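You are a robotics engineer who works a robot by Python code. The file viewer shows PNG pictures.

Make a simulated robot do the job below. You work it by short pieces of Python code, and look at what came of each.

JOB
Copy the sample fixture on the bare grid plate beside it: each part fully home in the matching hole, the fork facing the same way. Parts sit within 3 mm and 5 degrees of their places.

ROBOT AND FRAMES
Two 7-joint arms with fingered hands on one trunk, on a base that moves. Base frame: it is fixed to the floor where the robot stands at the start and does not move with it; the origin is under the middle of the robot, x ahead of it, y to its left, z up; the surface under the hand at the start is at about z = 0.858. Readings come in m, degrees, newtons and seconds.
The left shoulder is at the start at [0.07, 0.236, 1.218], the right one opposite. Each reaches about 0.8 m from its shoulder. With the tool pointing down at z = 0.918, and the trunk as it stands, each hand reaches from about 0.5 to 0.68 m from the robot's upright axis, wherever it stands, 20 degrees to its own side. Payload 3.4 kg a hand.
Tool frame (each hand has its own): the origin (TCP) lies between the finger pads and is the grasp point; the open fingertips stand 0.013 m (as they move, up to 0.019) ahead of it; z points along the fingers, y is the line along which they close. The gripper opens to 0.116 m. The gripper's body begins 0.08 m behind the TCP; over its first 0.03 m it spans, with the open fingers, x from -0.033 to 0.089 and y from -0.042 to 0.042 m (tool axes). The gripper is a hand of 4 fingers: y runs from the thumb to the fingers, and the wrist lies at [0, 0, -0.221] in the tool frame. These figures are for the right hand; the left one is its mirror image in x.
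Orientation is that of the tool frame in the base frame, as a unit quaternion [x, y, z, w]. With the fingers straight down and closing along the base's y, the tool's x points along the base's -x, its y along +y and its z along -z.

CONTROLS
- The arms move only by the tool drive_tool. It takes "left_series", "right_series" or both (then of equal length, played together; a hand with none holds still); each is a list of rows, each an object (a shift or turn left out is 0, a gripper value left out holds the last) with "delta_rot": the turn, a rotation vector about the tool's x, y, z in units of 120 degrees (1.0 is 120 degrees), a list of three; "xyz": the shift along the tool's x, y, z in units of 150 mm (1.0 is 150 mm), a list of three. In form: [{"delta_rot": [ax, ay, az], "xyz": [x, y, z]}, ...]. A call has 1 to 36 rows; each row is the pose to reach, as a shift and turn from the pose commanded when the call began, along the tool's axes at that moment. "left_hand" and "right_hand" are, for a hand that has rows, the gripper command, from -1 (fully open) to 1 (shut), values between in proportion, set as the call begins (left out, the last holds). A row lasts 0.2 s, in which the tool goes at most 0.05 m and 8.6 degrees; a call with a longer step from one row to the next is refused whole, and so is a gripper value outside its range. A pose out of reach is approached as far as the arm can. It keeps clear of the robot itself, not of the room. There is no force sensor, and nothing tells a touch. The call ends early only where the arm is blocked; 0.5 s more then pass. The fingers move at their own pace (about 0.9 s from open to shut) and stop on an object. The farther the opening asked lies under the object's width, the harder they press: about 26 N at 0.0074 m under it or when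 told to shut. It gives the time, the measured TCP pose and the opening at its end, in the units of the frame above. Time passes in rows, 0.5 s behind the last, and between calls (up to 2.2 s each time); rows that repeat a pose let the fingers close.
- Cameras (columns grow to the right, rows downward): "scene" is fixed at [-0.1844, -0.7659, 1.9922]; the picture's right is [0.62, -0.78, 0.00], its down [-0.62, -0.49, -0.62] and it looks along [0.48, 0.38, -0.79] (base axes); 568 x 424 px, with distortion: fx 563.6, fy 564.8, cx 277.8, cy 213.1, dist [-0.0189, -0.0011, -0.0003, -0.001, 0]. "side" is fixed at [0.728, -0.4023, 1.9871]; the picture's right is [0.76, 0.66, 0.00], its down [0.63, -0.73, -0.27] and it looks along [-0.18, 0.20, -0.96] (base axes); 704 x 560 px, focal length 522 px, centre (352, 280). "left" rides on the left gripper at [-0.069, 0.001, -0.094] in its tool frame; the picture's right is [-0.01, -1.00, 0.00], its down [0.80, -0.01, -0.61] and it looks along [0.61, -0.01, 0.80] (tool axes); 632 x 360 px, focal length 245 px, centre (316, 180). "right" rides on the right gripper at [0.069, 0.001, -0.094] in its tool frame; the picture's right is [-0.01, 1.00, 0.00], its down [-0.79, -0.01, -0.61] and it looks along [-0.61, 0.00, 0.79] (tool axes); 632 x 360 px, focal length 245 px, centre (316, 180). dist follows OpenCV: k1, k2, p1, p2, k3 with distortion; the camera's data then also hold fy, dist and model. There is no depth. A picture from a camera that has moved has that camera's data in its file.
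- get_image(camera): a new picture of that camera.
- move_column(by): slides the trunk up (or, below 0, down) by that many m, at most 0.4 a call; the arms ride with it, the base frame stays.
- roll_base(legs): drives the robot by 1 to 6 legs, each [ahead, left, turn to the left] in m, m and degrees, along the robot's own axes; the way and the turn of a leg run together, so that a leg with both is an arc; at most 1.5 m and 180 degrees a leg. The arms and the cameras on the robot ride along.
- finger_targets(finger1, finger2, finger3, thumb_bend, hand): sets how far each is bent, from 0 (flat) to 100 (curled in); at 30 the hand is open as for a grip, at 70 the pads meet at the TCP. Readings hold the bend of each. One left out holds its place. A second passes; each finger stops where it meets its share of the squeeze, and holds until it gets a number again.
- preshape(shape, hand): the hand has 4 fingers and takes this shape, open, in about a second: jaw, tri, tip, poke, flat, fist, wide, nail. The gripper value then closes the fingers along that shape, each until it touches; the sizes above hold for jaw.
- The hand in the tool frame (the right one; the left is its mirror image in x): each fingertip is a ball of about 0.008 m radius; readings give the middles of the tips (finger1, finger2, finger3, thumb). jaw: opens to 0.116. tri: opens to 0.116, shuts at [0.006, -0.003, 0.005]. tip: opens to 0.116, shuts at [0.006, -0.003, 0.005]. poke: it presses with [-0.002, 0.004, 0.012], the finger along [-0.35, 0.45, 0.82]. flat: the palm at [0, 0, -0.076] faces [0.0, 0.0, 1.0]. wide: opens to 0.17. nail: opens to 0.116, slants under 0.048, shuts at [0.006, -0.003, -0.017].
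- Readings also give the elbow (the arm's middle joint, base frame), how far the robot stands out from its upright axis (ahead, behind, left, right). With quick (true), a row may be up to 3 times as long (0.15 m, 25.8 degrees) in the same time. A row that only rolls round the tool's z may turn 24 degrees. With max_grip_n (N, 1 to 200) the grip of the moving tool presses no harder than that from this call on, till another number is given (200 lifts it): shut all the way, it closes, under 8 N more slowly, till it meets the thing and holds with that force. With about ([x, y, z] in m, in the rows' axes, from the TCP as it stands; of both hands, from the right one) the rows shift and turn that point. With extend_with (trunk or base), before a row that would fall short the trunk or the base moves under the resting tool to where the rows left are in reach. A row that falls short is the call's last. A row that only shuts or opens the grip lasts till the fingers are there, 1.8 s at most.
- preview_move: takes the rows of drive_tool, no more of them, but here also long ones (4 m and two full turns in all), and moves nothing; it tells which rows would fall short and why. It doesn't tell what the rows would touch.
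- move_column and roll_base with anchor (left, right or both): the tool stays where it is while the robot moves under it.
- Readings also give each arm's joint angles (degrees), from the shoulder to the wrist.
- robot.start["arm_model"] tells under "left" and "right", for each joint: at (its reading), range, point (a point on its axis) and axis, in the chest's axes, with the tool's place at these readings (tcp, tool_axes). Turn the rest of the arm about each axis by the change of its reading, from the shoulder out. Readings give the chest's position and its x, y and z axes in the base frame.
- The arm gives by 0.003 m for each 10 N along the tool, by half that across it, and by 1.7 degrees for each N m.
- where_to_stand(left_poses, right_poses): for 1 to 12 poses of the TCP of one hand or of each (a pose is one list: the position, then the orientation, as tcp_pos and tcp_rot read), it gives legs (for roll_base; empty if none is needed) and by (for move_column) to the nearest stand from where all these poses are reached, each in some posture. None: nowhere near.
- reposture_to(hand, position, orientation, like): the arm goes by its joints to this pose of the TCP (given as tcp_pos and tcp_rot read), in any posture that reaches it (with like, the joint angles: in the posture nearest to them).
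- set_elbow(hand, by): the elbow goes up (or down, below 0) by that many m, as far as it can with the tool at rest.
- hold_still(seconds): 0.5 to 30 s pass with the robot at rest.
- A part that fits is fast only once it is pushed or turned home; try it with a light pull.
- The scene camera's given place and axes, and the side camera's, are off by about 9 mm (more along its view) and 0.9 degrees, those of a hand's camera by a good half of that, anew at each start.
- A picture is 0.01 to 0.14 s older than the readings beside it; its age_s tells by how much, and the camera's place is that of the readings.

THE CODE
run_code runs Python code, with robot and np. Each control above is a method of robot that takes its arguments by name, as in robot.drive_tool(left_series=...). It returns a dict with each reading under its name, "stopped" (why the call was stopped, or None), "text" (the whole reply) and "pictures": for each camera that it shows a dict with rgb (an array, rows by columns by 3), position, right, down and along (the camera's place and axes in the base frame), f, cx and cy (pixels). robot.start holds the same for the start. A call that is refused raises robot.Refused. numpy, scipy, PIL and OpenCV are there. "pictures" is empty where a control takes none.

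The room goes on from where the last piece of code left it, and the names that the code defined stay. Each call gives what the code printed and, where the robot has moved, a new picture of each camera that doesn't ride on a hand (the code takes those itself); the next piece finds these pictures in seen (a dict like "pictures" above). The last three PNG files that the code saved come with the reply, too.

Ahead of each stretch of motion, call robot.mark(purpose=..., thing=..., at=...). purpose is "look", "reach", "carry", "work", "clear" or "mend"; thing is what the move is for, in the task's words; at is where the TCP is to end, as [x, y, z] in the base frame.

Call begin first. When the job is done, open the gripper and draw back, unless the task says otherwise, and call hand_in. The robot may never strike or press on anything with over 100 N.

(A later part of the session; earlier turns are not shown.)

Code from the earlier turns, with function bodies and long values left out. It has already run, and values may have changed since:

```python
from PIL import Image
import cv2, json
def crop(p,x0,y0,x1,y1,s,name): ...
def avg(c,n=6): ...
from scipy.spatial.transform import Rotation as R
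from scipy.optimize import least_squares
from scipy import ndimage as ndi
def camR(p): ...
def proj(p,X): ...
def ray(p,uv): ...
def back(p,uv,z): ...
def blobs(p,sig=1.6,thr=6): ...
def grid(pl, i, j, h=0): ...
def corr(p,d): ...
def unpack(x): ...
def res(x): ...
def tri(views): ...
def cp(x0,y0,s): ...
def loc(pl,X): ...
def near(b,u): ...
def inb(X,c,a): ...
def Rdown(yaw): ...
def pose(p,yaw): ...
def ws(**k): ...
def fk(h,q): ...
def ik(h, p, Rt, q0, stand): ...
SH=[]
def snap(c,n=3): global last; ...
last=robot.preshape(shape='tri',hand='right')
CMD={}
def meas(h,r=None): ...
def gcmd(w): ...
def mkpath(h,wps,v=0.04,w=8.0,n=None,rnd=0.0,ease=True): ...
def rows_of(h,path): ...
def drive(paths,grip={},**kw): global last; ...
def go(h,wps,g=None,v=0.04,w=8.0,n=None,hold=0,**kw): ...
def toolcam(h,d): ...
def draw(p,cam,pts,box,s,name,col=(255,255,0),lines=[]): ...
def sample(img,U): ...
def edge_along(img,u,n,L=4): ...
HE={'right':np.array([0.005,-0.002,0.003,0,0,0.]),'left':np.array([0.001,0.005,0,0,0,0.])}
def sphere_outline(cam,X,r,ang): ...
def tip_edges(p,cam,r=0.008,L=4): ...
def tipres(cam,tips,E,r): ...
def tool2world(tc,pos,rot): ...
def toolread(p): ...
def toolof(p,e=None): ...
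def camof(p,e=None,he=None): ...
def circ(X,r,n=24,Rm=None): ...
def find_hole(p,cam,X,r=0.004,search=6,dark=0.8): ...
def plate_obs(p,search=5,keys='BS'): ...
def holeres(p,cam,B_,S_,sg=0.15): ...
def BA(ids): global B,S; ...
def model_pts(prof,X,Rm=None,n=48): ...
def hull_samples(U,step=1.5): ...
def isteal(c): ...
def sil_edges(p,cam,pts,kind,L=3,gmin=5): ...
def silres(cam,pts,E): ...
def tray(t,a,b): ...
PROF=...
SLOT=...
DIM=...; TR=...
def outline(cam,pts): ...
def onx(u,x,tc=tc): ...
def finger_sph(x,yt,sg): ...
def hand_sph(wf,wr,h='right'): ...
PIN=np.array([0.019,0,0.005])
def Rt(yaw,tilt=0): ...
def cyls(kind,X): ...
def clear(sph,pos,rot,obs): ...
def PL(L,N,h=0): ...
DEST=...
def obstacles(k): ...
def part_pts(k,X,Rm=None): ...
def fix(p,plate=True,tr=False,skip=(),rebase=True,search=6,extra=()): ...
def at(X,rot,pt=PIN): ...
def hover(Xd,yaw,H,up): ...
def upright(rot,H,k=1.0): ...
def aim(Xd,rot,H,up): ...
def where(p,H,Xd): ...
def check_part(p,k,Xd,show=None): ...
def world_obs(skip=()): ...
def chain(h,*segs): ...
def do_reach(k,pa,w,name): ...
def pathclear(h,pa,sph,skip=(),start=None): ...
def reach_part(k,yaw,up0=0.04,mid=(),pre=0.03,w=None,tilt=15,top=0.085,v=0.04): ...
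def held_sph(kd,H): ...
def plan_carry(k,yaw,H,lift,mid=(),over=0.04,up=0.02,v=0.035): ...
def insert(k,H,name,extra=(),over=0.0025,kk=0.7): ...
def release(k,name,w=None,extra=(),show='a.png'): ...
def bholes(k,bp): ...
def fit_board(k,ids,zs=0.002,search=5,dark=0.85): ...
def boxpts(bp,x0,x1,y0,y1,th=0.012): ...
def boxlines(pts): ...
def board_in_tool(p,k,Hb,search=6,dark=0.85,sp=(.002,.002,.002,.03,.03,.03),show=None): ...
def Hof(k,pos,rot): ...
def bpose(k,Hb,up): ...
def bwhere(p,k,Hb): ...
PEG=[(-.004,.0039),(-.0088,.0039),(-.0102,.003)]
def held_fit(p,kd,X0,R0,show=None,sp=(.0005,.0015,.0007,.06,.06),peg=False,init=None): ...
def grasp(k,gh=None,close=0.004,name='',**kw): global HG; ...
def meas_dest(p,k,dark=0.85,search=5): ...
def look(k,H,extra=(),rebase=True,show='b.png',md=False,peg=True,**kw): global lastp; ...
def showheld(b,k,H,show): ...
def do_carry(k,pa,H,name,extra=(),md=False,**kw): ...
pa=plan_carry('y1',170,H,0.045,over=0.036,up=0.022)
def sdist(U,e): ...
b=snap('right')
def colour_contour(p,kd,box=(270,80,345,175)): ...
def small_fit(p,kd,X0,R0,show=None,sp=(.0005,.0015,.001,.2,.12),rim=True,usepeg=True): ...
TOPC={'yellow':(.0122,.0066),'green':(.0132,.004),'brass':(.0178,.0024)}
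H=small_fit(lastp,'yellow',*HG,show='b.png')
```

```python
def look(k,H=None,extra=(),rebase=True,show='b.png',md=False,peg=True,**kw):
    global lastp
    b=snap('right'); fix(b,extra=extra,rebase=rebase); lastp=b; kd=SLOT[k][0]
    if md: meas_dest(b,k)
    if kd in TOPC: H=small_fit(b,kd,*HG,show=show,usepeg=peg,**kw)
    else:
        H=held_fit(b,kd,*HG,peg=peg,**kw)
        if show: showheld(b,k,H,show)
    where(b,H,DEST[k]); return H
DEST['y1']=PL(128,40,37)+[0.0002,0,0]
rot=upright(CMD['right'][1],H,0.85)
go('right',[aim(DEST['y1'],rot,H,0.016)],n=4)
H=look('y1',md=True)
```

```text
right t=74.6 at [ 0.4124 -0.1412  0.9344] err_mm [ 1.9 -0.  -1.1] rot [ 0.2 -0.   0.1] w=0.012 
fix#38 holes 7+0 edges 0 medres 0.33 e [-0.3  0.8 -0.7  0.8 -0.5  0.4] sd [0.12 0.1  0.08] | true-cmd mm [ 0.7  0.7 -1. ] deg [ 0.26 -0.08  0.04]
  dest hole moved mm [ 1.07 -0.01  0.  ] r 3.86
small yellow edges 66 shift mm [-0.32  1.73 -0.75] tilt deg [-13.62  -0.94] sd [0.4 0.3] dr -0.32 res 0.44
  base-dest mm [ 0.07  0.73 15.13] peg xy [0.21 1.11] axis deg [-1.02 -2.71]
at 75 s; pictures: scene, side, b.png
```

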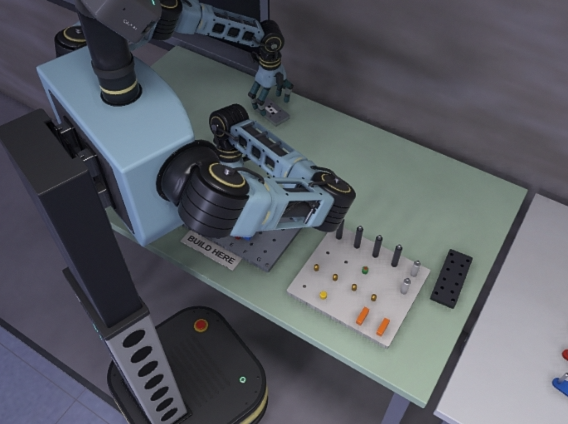

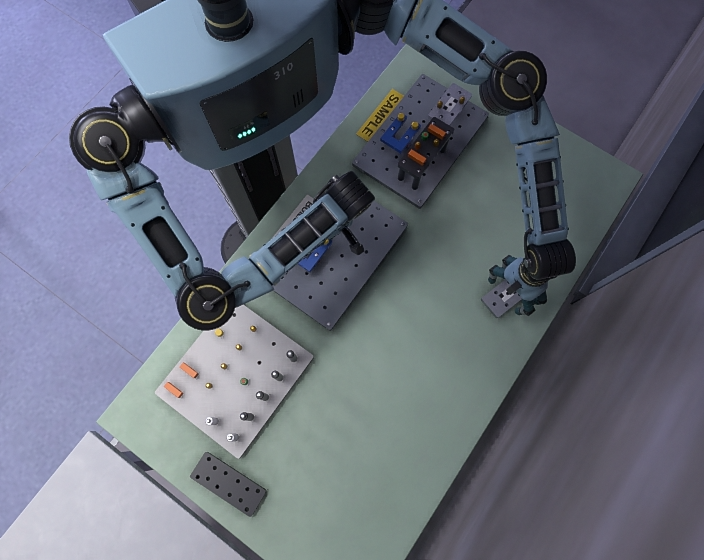

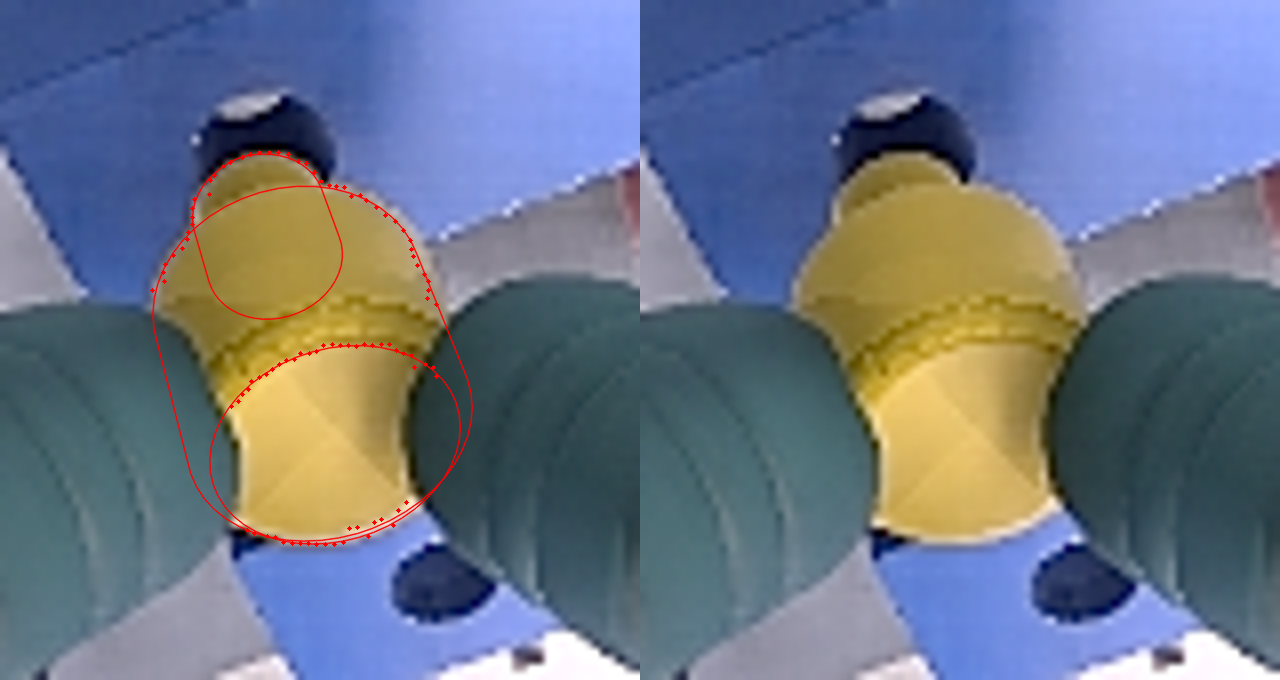

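```python
DEST['y1']=PL(128,40,37)+[0.0003,0,0]
def insert(k,H,name,extra=(),over=0.002,kk=0.7,**kw):
    Xd=DEST[k]; rot=upright(CMD['right'][1],H,kk)
    robot.mark(purpose='work',thing=name,at=[float(v) for v in aim(Xd,rot,H,0)[0]])
    pa=chain('right',([aim(Xd,rot,H,0.013)],dict(n=2)),([aim(Xd,rot,H,0.008)],dict(n=2)),([aim(Xd,rot,H,-over)],dict(n=3)))
    drive({'right':pa}); return look(k,H,extra,rebase=False,show='c.png',peg=False,**kw)
H=insert('y1',H,'yellow pad',over=-0.0012,kk=0.3)
```

```text
right t=76.4 at [ 0.4108 -0.1402  0.9204] err_mm [ 0.7  1.  -0.2] rot [-0.  -0.1 -0. ] w=0.0119 
fix#39 holes 7+0 edges 0 medres 0.33 e [-1.4 -0.5 -0.7 -0.7 -0.6  1. ] sd [0.1  0.08 0.07] | true-cmd mm [-0.6 -0.   0.4] deg [-0.12 -0.1   0.06]
small yellow edges 63 shift mm [-0.38  1.89 -1.01] tilt deg [-16.34  -1.99] sd [0.7 0.5] dr -0.07 res 0.36
  base-dest mm [-0.76 -0.07  1.45] peg xy [-0.72  0.57] axis deg [-0.24 -4.62]
at 76 s; pictures: scene, side, c.png
```

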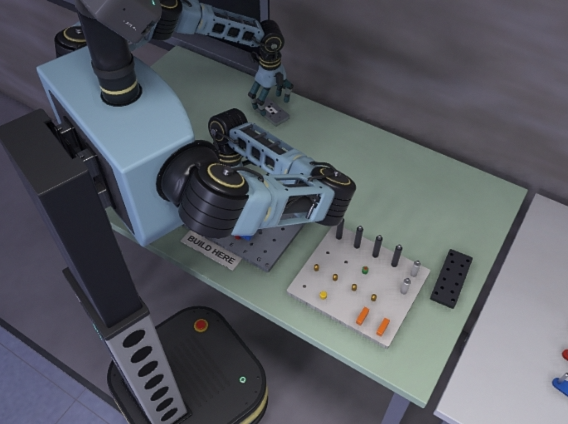

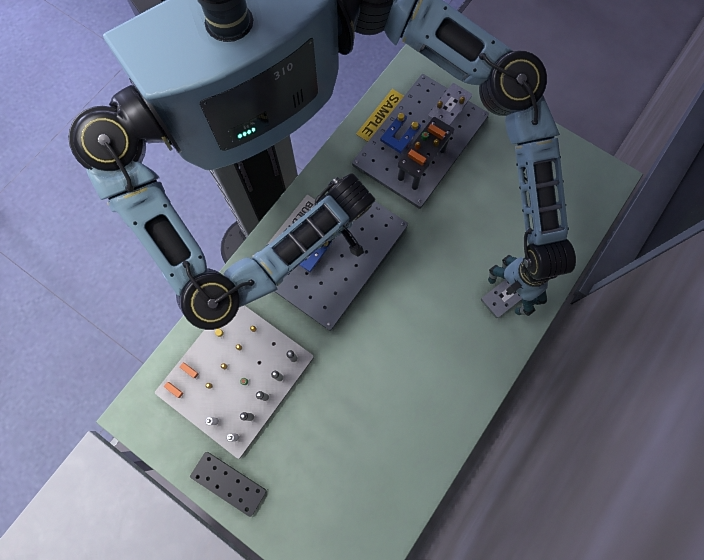

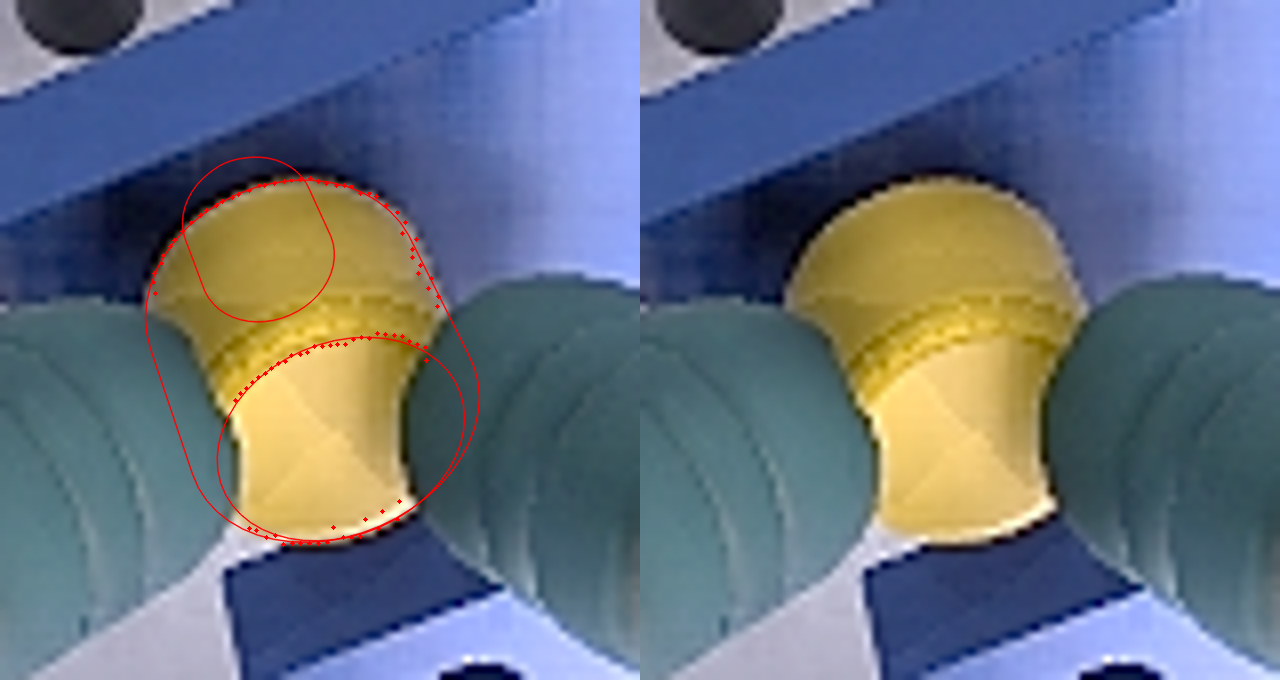

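```python
def check_part(p,k,Xd,show=None):
    kd=SLOT[k][0]; pos,rot=toolof(p); yaw=np.arctan2(*(-rot.apply([1,0,0]))[[1,0]]); H=(rot.inv().apply(Xd-pos),rot.inv()*R.from_euler('z',yaw))
    H=(small_fit(p,kd,*H,show=show,usepeg=False,sp=(.0004,.0008,.003,.05,.05)) if kd in TOPC else held_fit(p,kd,*H,show=show,sp=(.0004,.0008,.003,.03,.03))); return where(p,H,Xd)
release('y1','yellow pad')
```

```text
right t=77.6 at [ 0.4111 -0.1401  0.9203] err_mm [ 1.   1.1 -0.3] rot [-0.  -0.1 -0. ] w=0.0264 
fix#40 holes 7+0 edges 0 medres 0.22 e [-1.3 -0.5 -0.7 -0.5  0.1  0.7] sd [0.09 0.08 0.07] | true-cmd mm [-0.2  0.   0.3] deg [-0.11 -0.07  0.03]
small yellow edges 76 shift mm [0.22 0.23 0.41] tilt deg [ 0.53 -1.01] sd [0.5 0.4] dr -0.14 res 0.38
  base-dest mm [-0.47 -0.23  0.42] peg xy [-0.63 -0.27] axis deg [1.1  0.29]
at 78 s; pictures: scene, side, a.png
```

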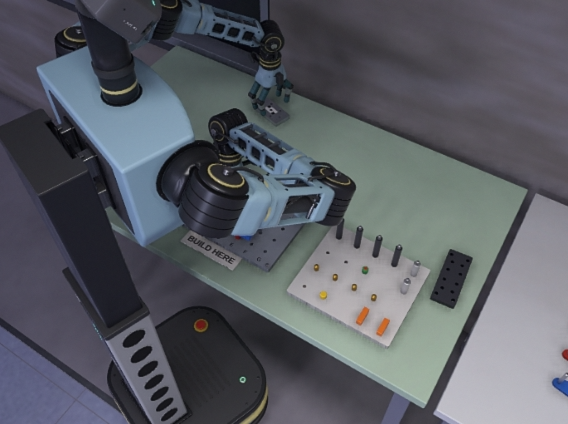

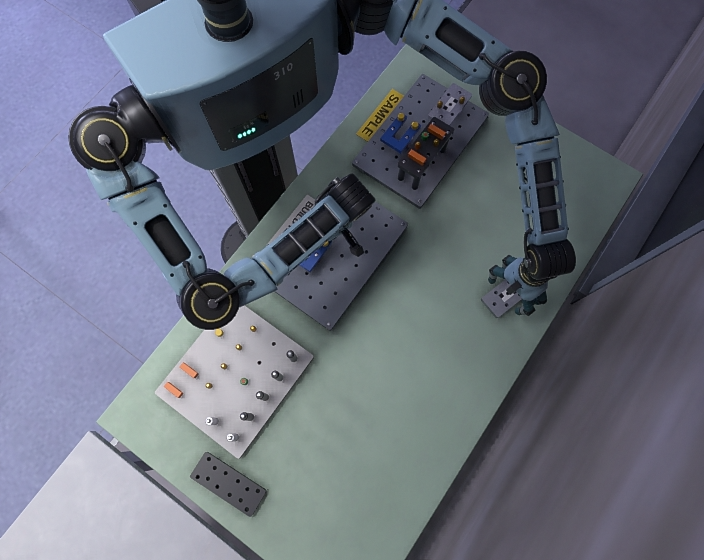

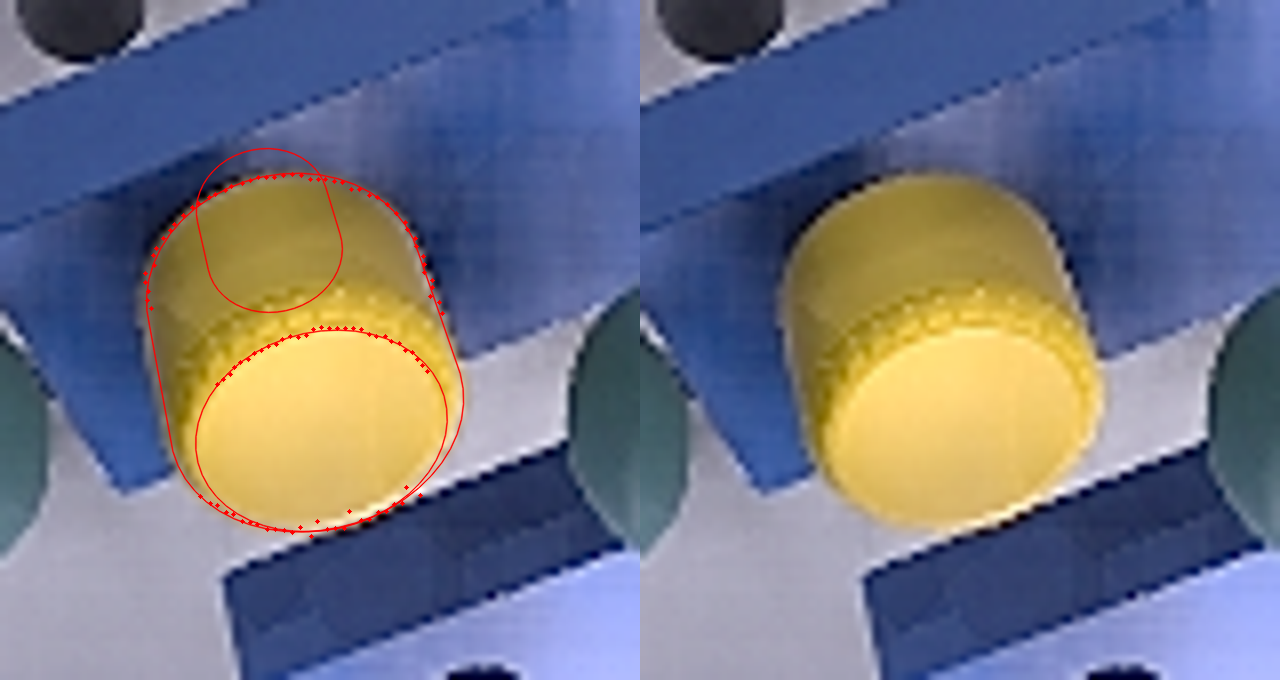

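```python
PIN=np.array([0.019,0.0006,0.005])
pa,w=reach_part('y2',170,up0=0.025,top=0.05,pre=0.018,mid=[at(PL(230,10,75),Rt(170,15))])
a=do_reach('y2',pa,w,'yellow pad')
H=grasp('y2',0.0083,close=0.0,name='yellow pad',max_grip_n=8)
H=small_fit(SH[-1],'yellow',*HG,show='b.png',usepeg=False)
```

```text
clearance mm [ 4  9 12 20 28 35 59 49 44 44 44 40 30]
right t=81.1 at [ 0.3697 -0.4402  0.9021] err_mm [2.6 0.9 0.9] rot [-0.2  0.1 -0.1] w=0.0264 
fix#41 holes 0+0 edges 163 medres 0.47 e [-1.1 -0.3 -0.5 -2.1  2.6 -1.2] sd [0.17 0.12 0.17] | true-cmd mm [0.9 0.8 0.6] deg [-0.25  0.24 -0.16]
right t=82.0 at [ 0.3696 -0.4412  0.8825] err_mm [ 2.5 -0.2  0.3] rot [ 0.  -0.2  0.2] w=0.0262 
right t=82.9 at [ 0.3707 -0.4403  0.8833] err_mm [3.6 0.7 1.1] rot [ 0.2 -0.5  0.1] w=0.0093 
fix#42 holes 0+0 edges 168 medres 0.43 e [-1.6 -0.1 -0.6  1.2  9.4  0.7] sd [0.05 0.09 0.2 ] | true-cmd mm [1.  0.7 1.1] deg [0.32 0.06 0.16]
  pinch-part mm [0.9 0.2 9.1] tips [0.0192, 0.0157, 0.0048] [0.0178, -0.0136, 0.0052]
held yellow edges 78  shift mm [0.1  0.38 0.  ] tilt deg [0.06 0.01] dr -0.23 res 0.37
small yellow edges 77 shift mm [ 0.31 -0.14 -0.16] tilt deg [5.44 0.2 ] sd [0.6 0.5] dr -0.09 res 0.34
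at 83 s; pictures: scene, side, a.png, b.png
```

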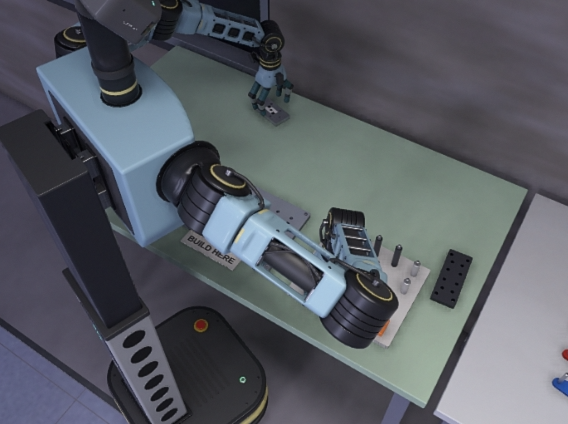

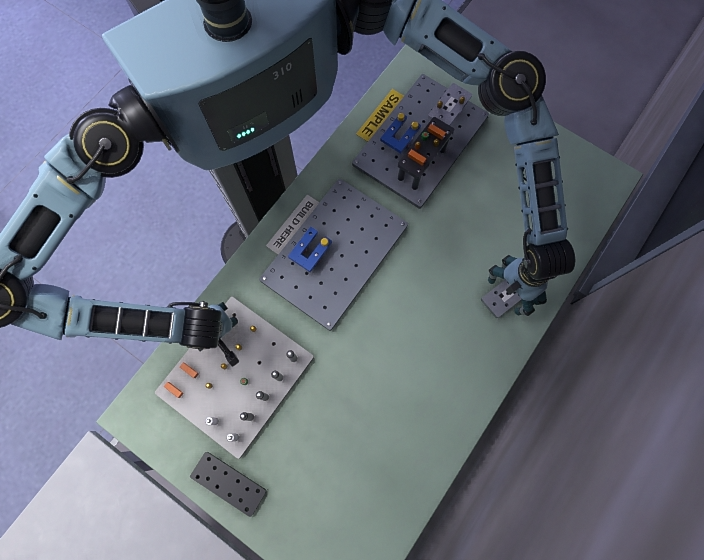

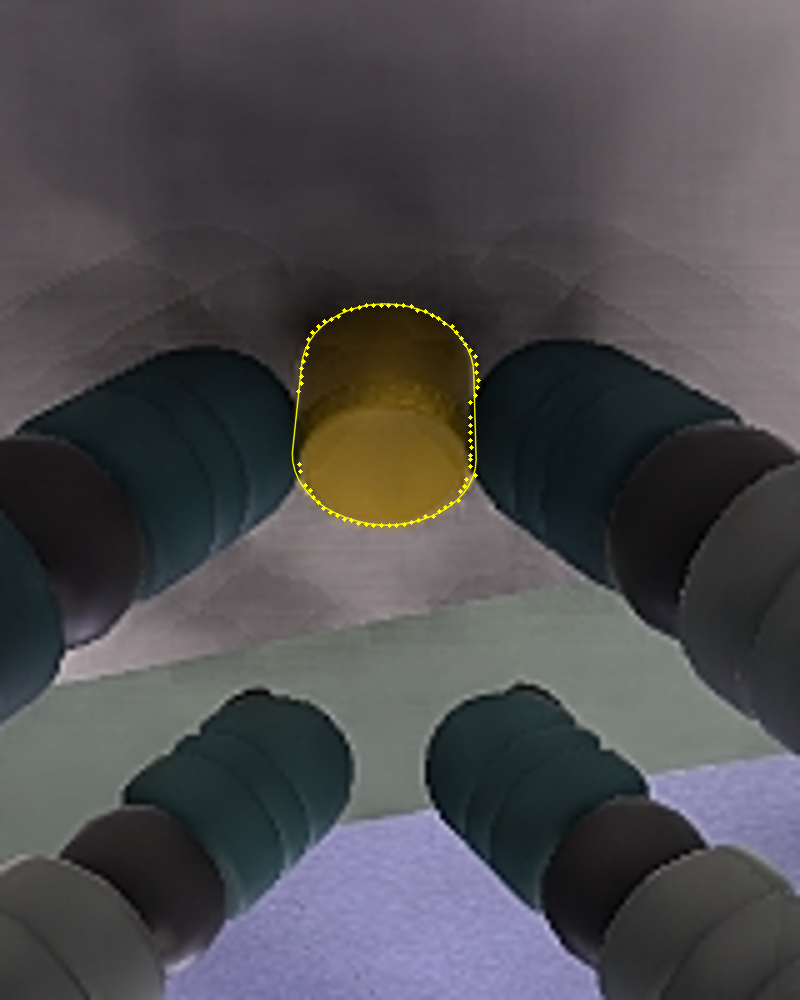

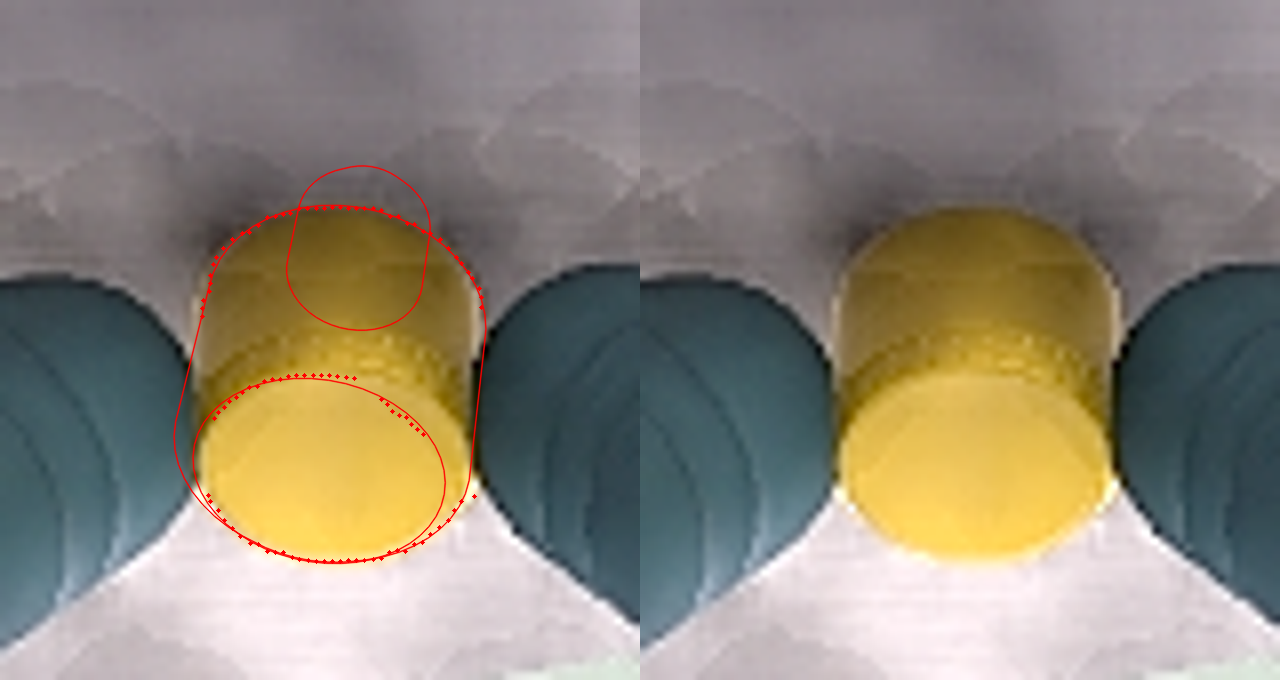

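```python
H=HG
pa=plan_carry('y2',170,H,0.045,over=0.036,up=0.022)
H=do_carry('y2',pa,H,'yellow pad',md=True); print(last['right_fingertips'])
```

```text
clearance mm [31 36 40 47 48 53 59 57 34 28 30 33 35 30 23  1]
  clearance mm [42 42 43 47 47 47 59 71 41 20 19 22 25 19 12]
right t=86.6 at [ 0.3713 -0.1492  0.9433] err_mm [ 0.1 -2.7  1.6] rot [ 0.  -0.2 -0.1] w=0.0094 
fix#43 holes 5+0 edges 0 medres 0.22 e [-0.4  1.2 -0.5 -0.3 -0.4  1.3] sd [0.21 0.17 0.27] | true-cmd mm [-0.4 -1.2  1.2] deg [ 0.12 -0.26 -0.03]
  dest hole moved mm [-0.17 -0.31  0.  ] r 4.16
small yellow edges 80 shift mm [ 0.11  0.41 -0.81] tilt deg [-7.88  3.06] sd [0.4 0.3] dr -0.17 res 0.37
  base-dest mm [ 0.42 -0.15 22.6 ] peg xy [1.08 0.83] axis deg [-4.72 -6.99]
[[0.0187, 0.0153, 0.0045], [-0.0195, 0.0063, 0.0032], [-0.0186, -0.0063, 0.0036], [0.0176, -0.0126, 0.0047]]
at 87 s; pictures: scene, side, b.png
```

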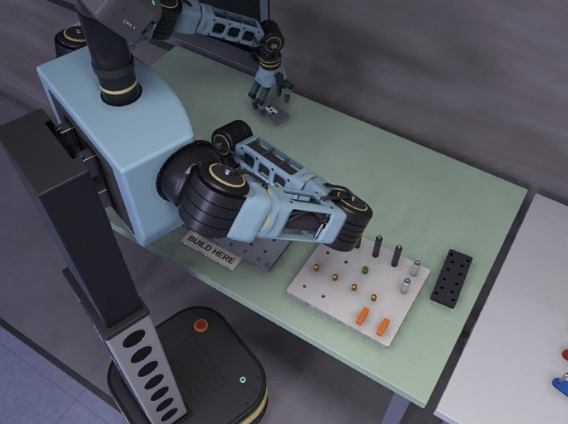

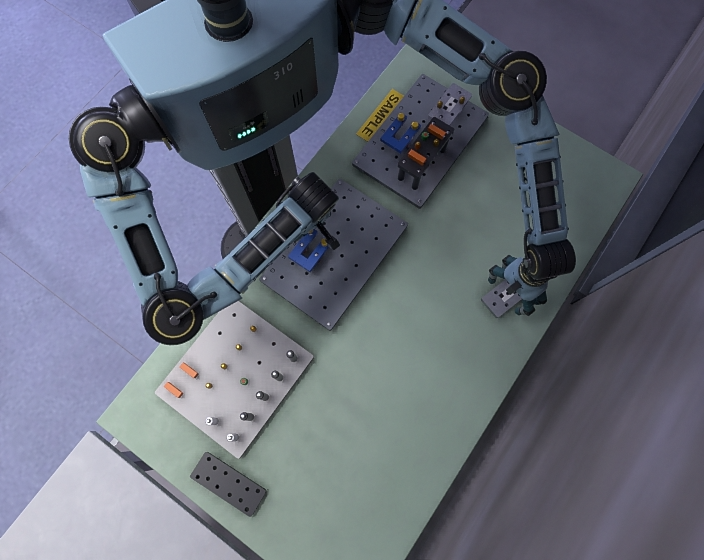

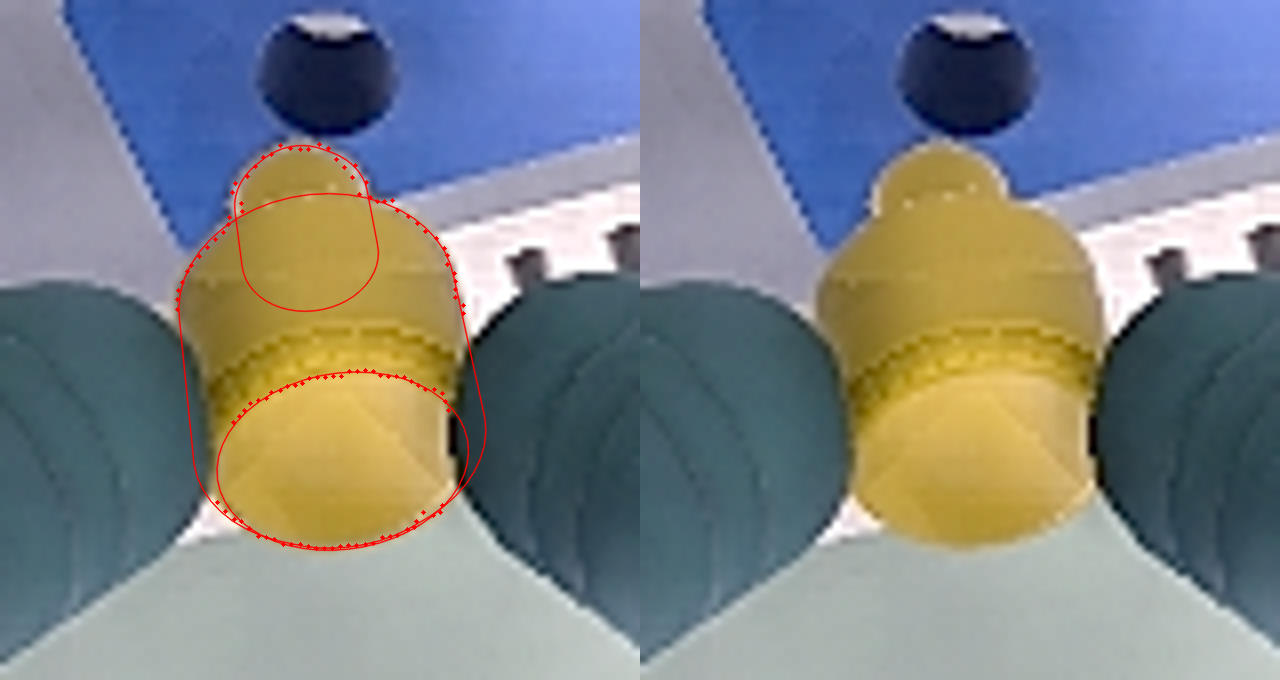

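```python
DEST['y2']=PL(128,0,37)+[-0.0002,-0.0002,0]
rot=upright(CMD['right'][1],H,0.85)
go('right',[aim(DEST['y2'],rot,H,0.016)],n=3)
H=look('y2')
def pegoff(k,H):
    pos,rot=toolof(lastp); t=pos+rot.apply(H[0]+H[1].apply([0,0,-.008]))-DEST[k]; return np.linalg.norm(t[:2])
if pegoff('y2',H)<0.0025: H=insert('y2',H,'yellow pad',over=-0.0008,kk=0.3)
```

```text
right t=88.7 at [ 0.3698 -0.1447  0.9359] err_mm [-1.9  0.9 -1.1] rot [ 0.3 -0.1  0.1] w=0.0094 
fix#44 holes 6+0 edges 0 medres 0.34 e [-0.8 -0.5 -0.2 -0.6  0.1 -0.6] sd [0.18 0.12 0.2 ] | true-cmd mm [-2.2 -0.6 -1.3] deg [ 0.35 -0.09 -0.01]
small yellow edges 79 shift mm [-0.16  0.39 -0.63] tilt deg [-8.65  3.06] sd [0.4 0.3] dr -0.24 res 0.34
  base-dest mm [-1.96 -0.54 14.89] peg xy [-1.83 -0.23] axis deg [-0.95 -2.18]
right t=90.5 at [ 0.3733 -0.1459  0.9217] err_mm [ 1.8 -0.2  0.1] rot [-0.2  0.1  0. ] w=0.0094 
fix#45 holes 7+0 edges 0 medres 0.37 e [-0.5  1.  -0.7 -0.9 -0.9  0.6] sd [0.14 0.09 0.17] | true-cmd mm [0.6 0.4 0.2] deg [-0.23  0.11 -0.02]
small yellow edges 75 shift mm [-0.2   0.44 -0.63] tilt deg [-9.95  2.67] sd [0.6 0.4] dr -0.14 res 0.24
  base-dest mm [0.48 0.23 0.99] peg xy [0.53 0.6 ] axis deg [-0.41 -2.65]
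at 90 s; pictures: scene, side, b.png, c.png
```

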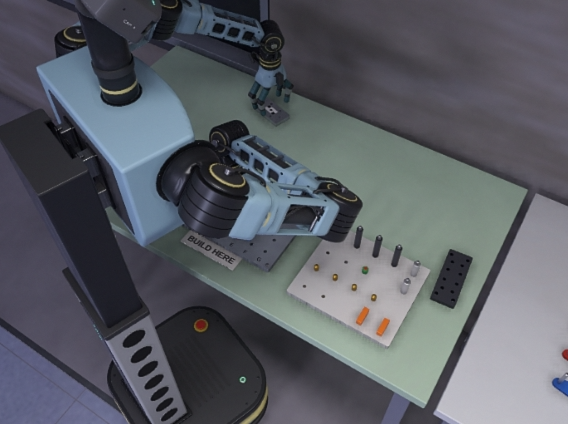

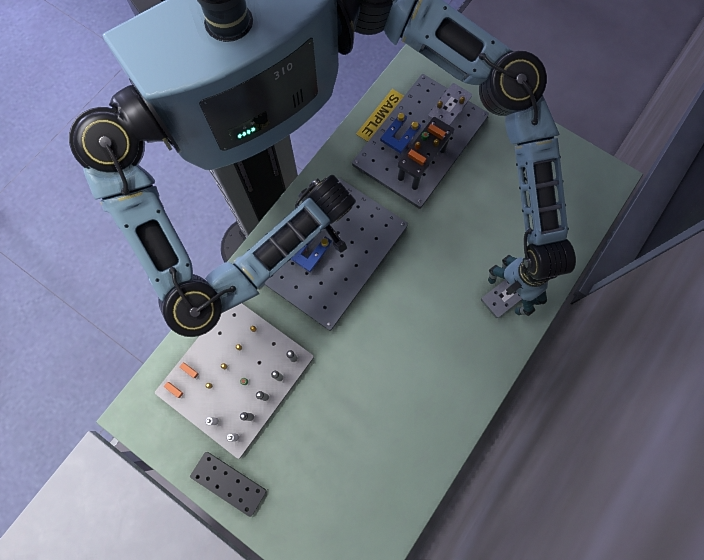

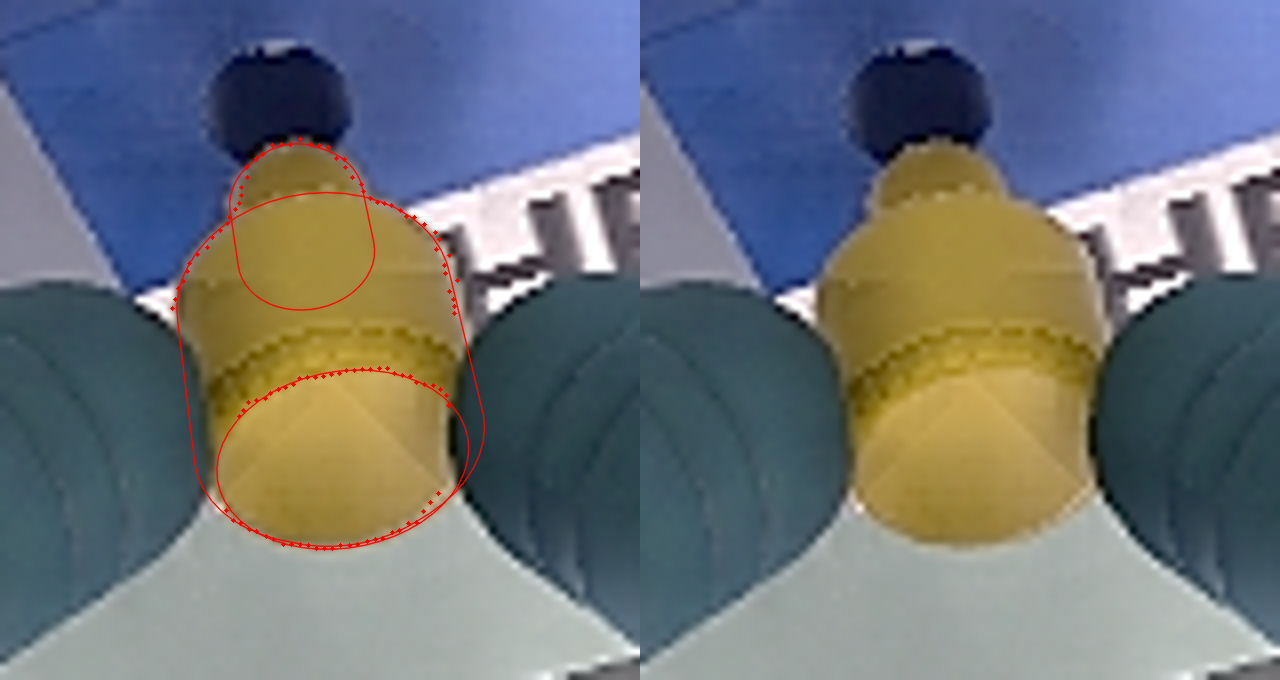

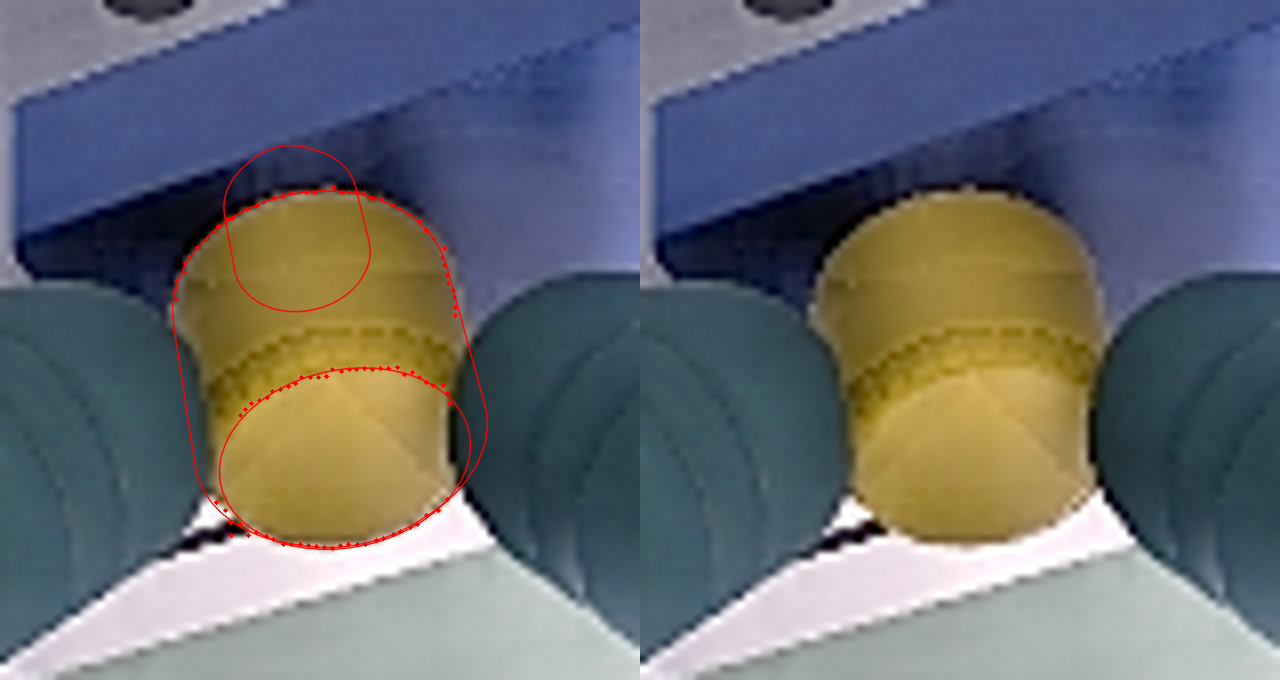

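```python
release('y2','yellow pad',show='b.png')
pa,w=reach_part('s2',165,up0=0.025,top=0.09,pre=0.03,mid=[at(PL(230,10,85),Rt(168,15)),at(tray(TR,1.1,2.5)+[0,0,0.10],Rt(165,15))])
```

```text
right t=91.5 at [ 0.3735 -0.1459  0.9217] err_mm [ 2.  -0.2  0.1] rot [-0.2  0.1  0. ] w=0.0276 
fix#46 holes 7+0 edges 0 medres 0.41 e [-0.5  0.9 -0.8  0.1 -0.7  0.7] sd [0.14 0.09 0.17] | true-cmd mm [0.8 0.3 0. ] deg [-0.18  0.13 -0.02]
small yellow edges 76 shift mm [-0.01  0.34  0.01] tilt deg [ 0.3  -0.58] sd [0.5 0.4] dr -0.12 res 0.27
  base-dest mm [-0.18 -0.36  0.01] peg xy [-0.27 -0.38] axis deg [0.63 0.17]
  clearance mm [ 5 10 15 26 37 50 70 66 68 69 71 73 57 41 32 24 11]
at 92 s; pictures: scene, side, b.png
```

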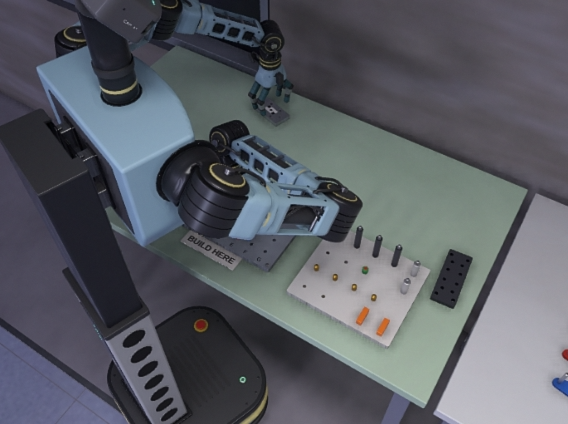

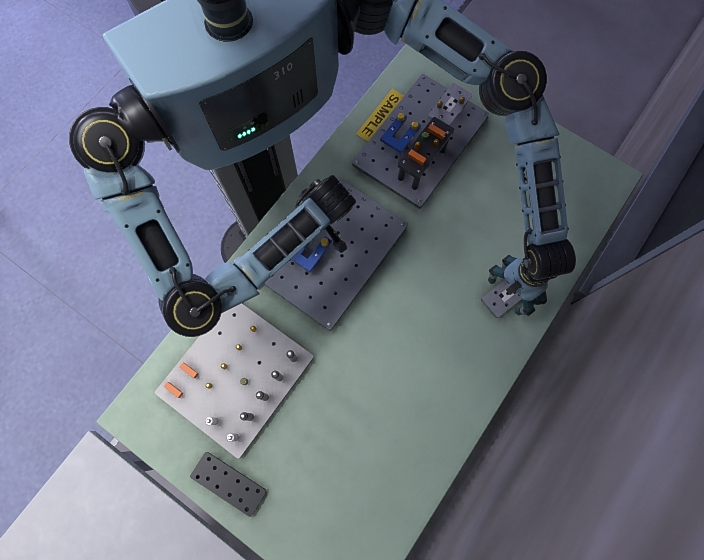

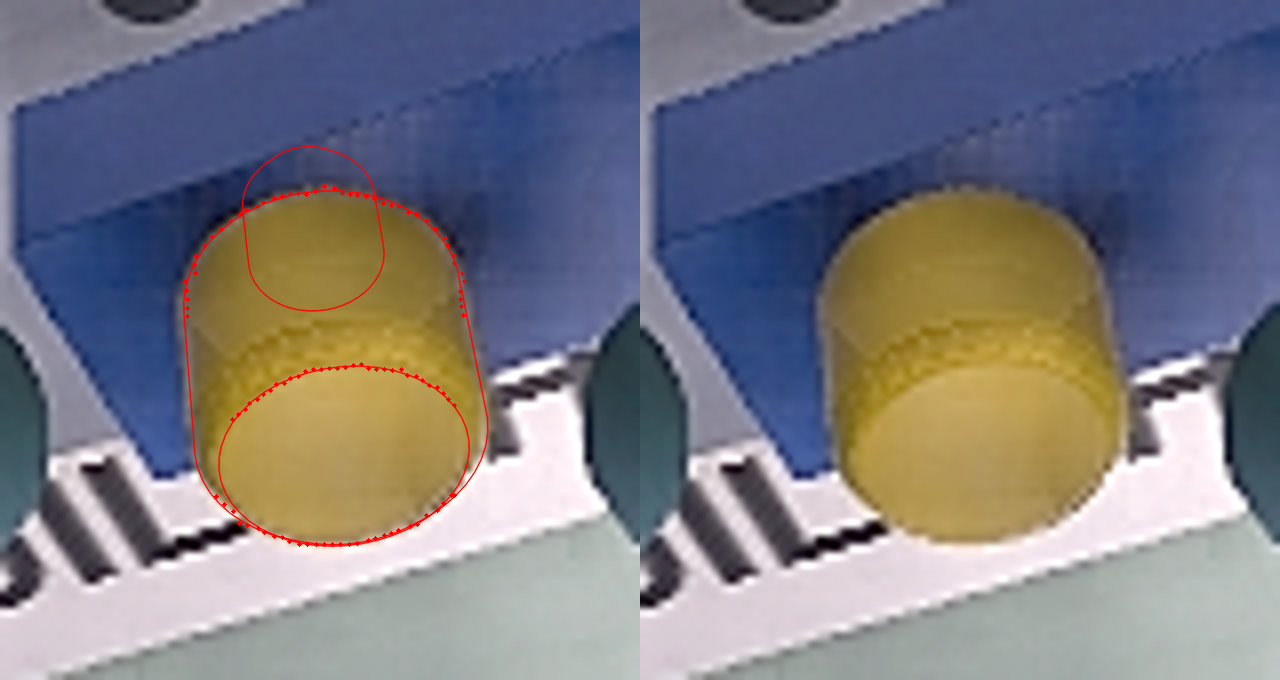

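```python
a=do_reach('s2',pa,w,'silver post'); import shutil; shutil.copy('a.png','b.png')
H=grasp('s2',0.033,close=0.0,name='silver post',max_grip_n=15)
pa=plan_carry('s2',160,HG,0.06,mid=[at(tray(TR,1.3,2.5)+[0,0,0.125],Rt(165,15)),at(PL(200,80,125),Rt(160,15))],over=0.07,up=0.02)
```

```text
right t=96.0 at [ 0.492  -0.5785  0.9361] err_mm [ 0.2 -0.5 -0.1] rot [0.  0.2 0.1] w=0.0284 
fix#47 holes 3+0 edges 489 medres 0.83 e [-1.2  0.1  0.6 -3.9  5.4 -0.6] sd [0.03 0.04 0.06] | true-cmd mm [-1.6 -0.1  1. ] deg [-0.14  0.47  0.04]
right t=97.3 at [ 0.495  -0.5789  0.9074] err_mm [ 3.2 -0.9  0.5] rot [ 0.  -0.4 -0.1] w=0.0284 
right t=98.8 at [ 0.495  -0.579   0.9075] err_mm [ 3.2 -1.   0.6] rot [ 0.  -0.4 -0.1] w=0.0065 
fix#48 holes 3+0 edges 480 medres 0.83 e [-1.  -0.4  0.3 -8.5  5.5 -0.3] sd [0.02 0.06 0.05] | true-cmd mm [ 1.7 -1.   1.2] deg [-0.4  -0.15 -0.06]
  pinch-part mm [ 1.5 -1.7 34. ] tips [0.0189, 0.0143, 0.0043] [0.0175, -0.0111, 0.005]
held silver edges 91  shift mm [-0.36  1.3  -0.38] tilt deg [-0.27 -3.75] dr 0.05 res 0.59
  clearance mm [13 16 20 32 49 67 82 81 79 73 74 81 93 88 84 73 63 57 57 54 48 43 39 35 31 27 19]
  clearance mm [41 41 41 42 55 55 64 65 66 68 67 73 81 59 52 47 35 35 43 46 43 41 39 38 37 37]
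at 99 s; pictures: scene, side, b.png, a.png
```

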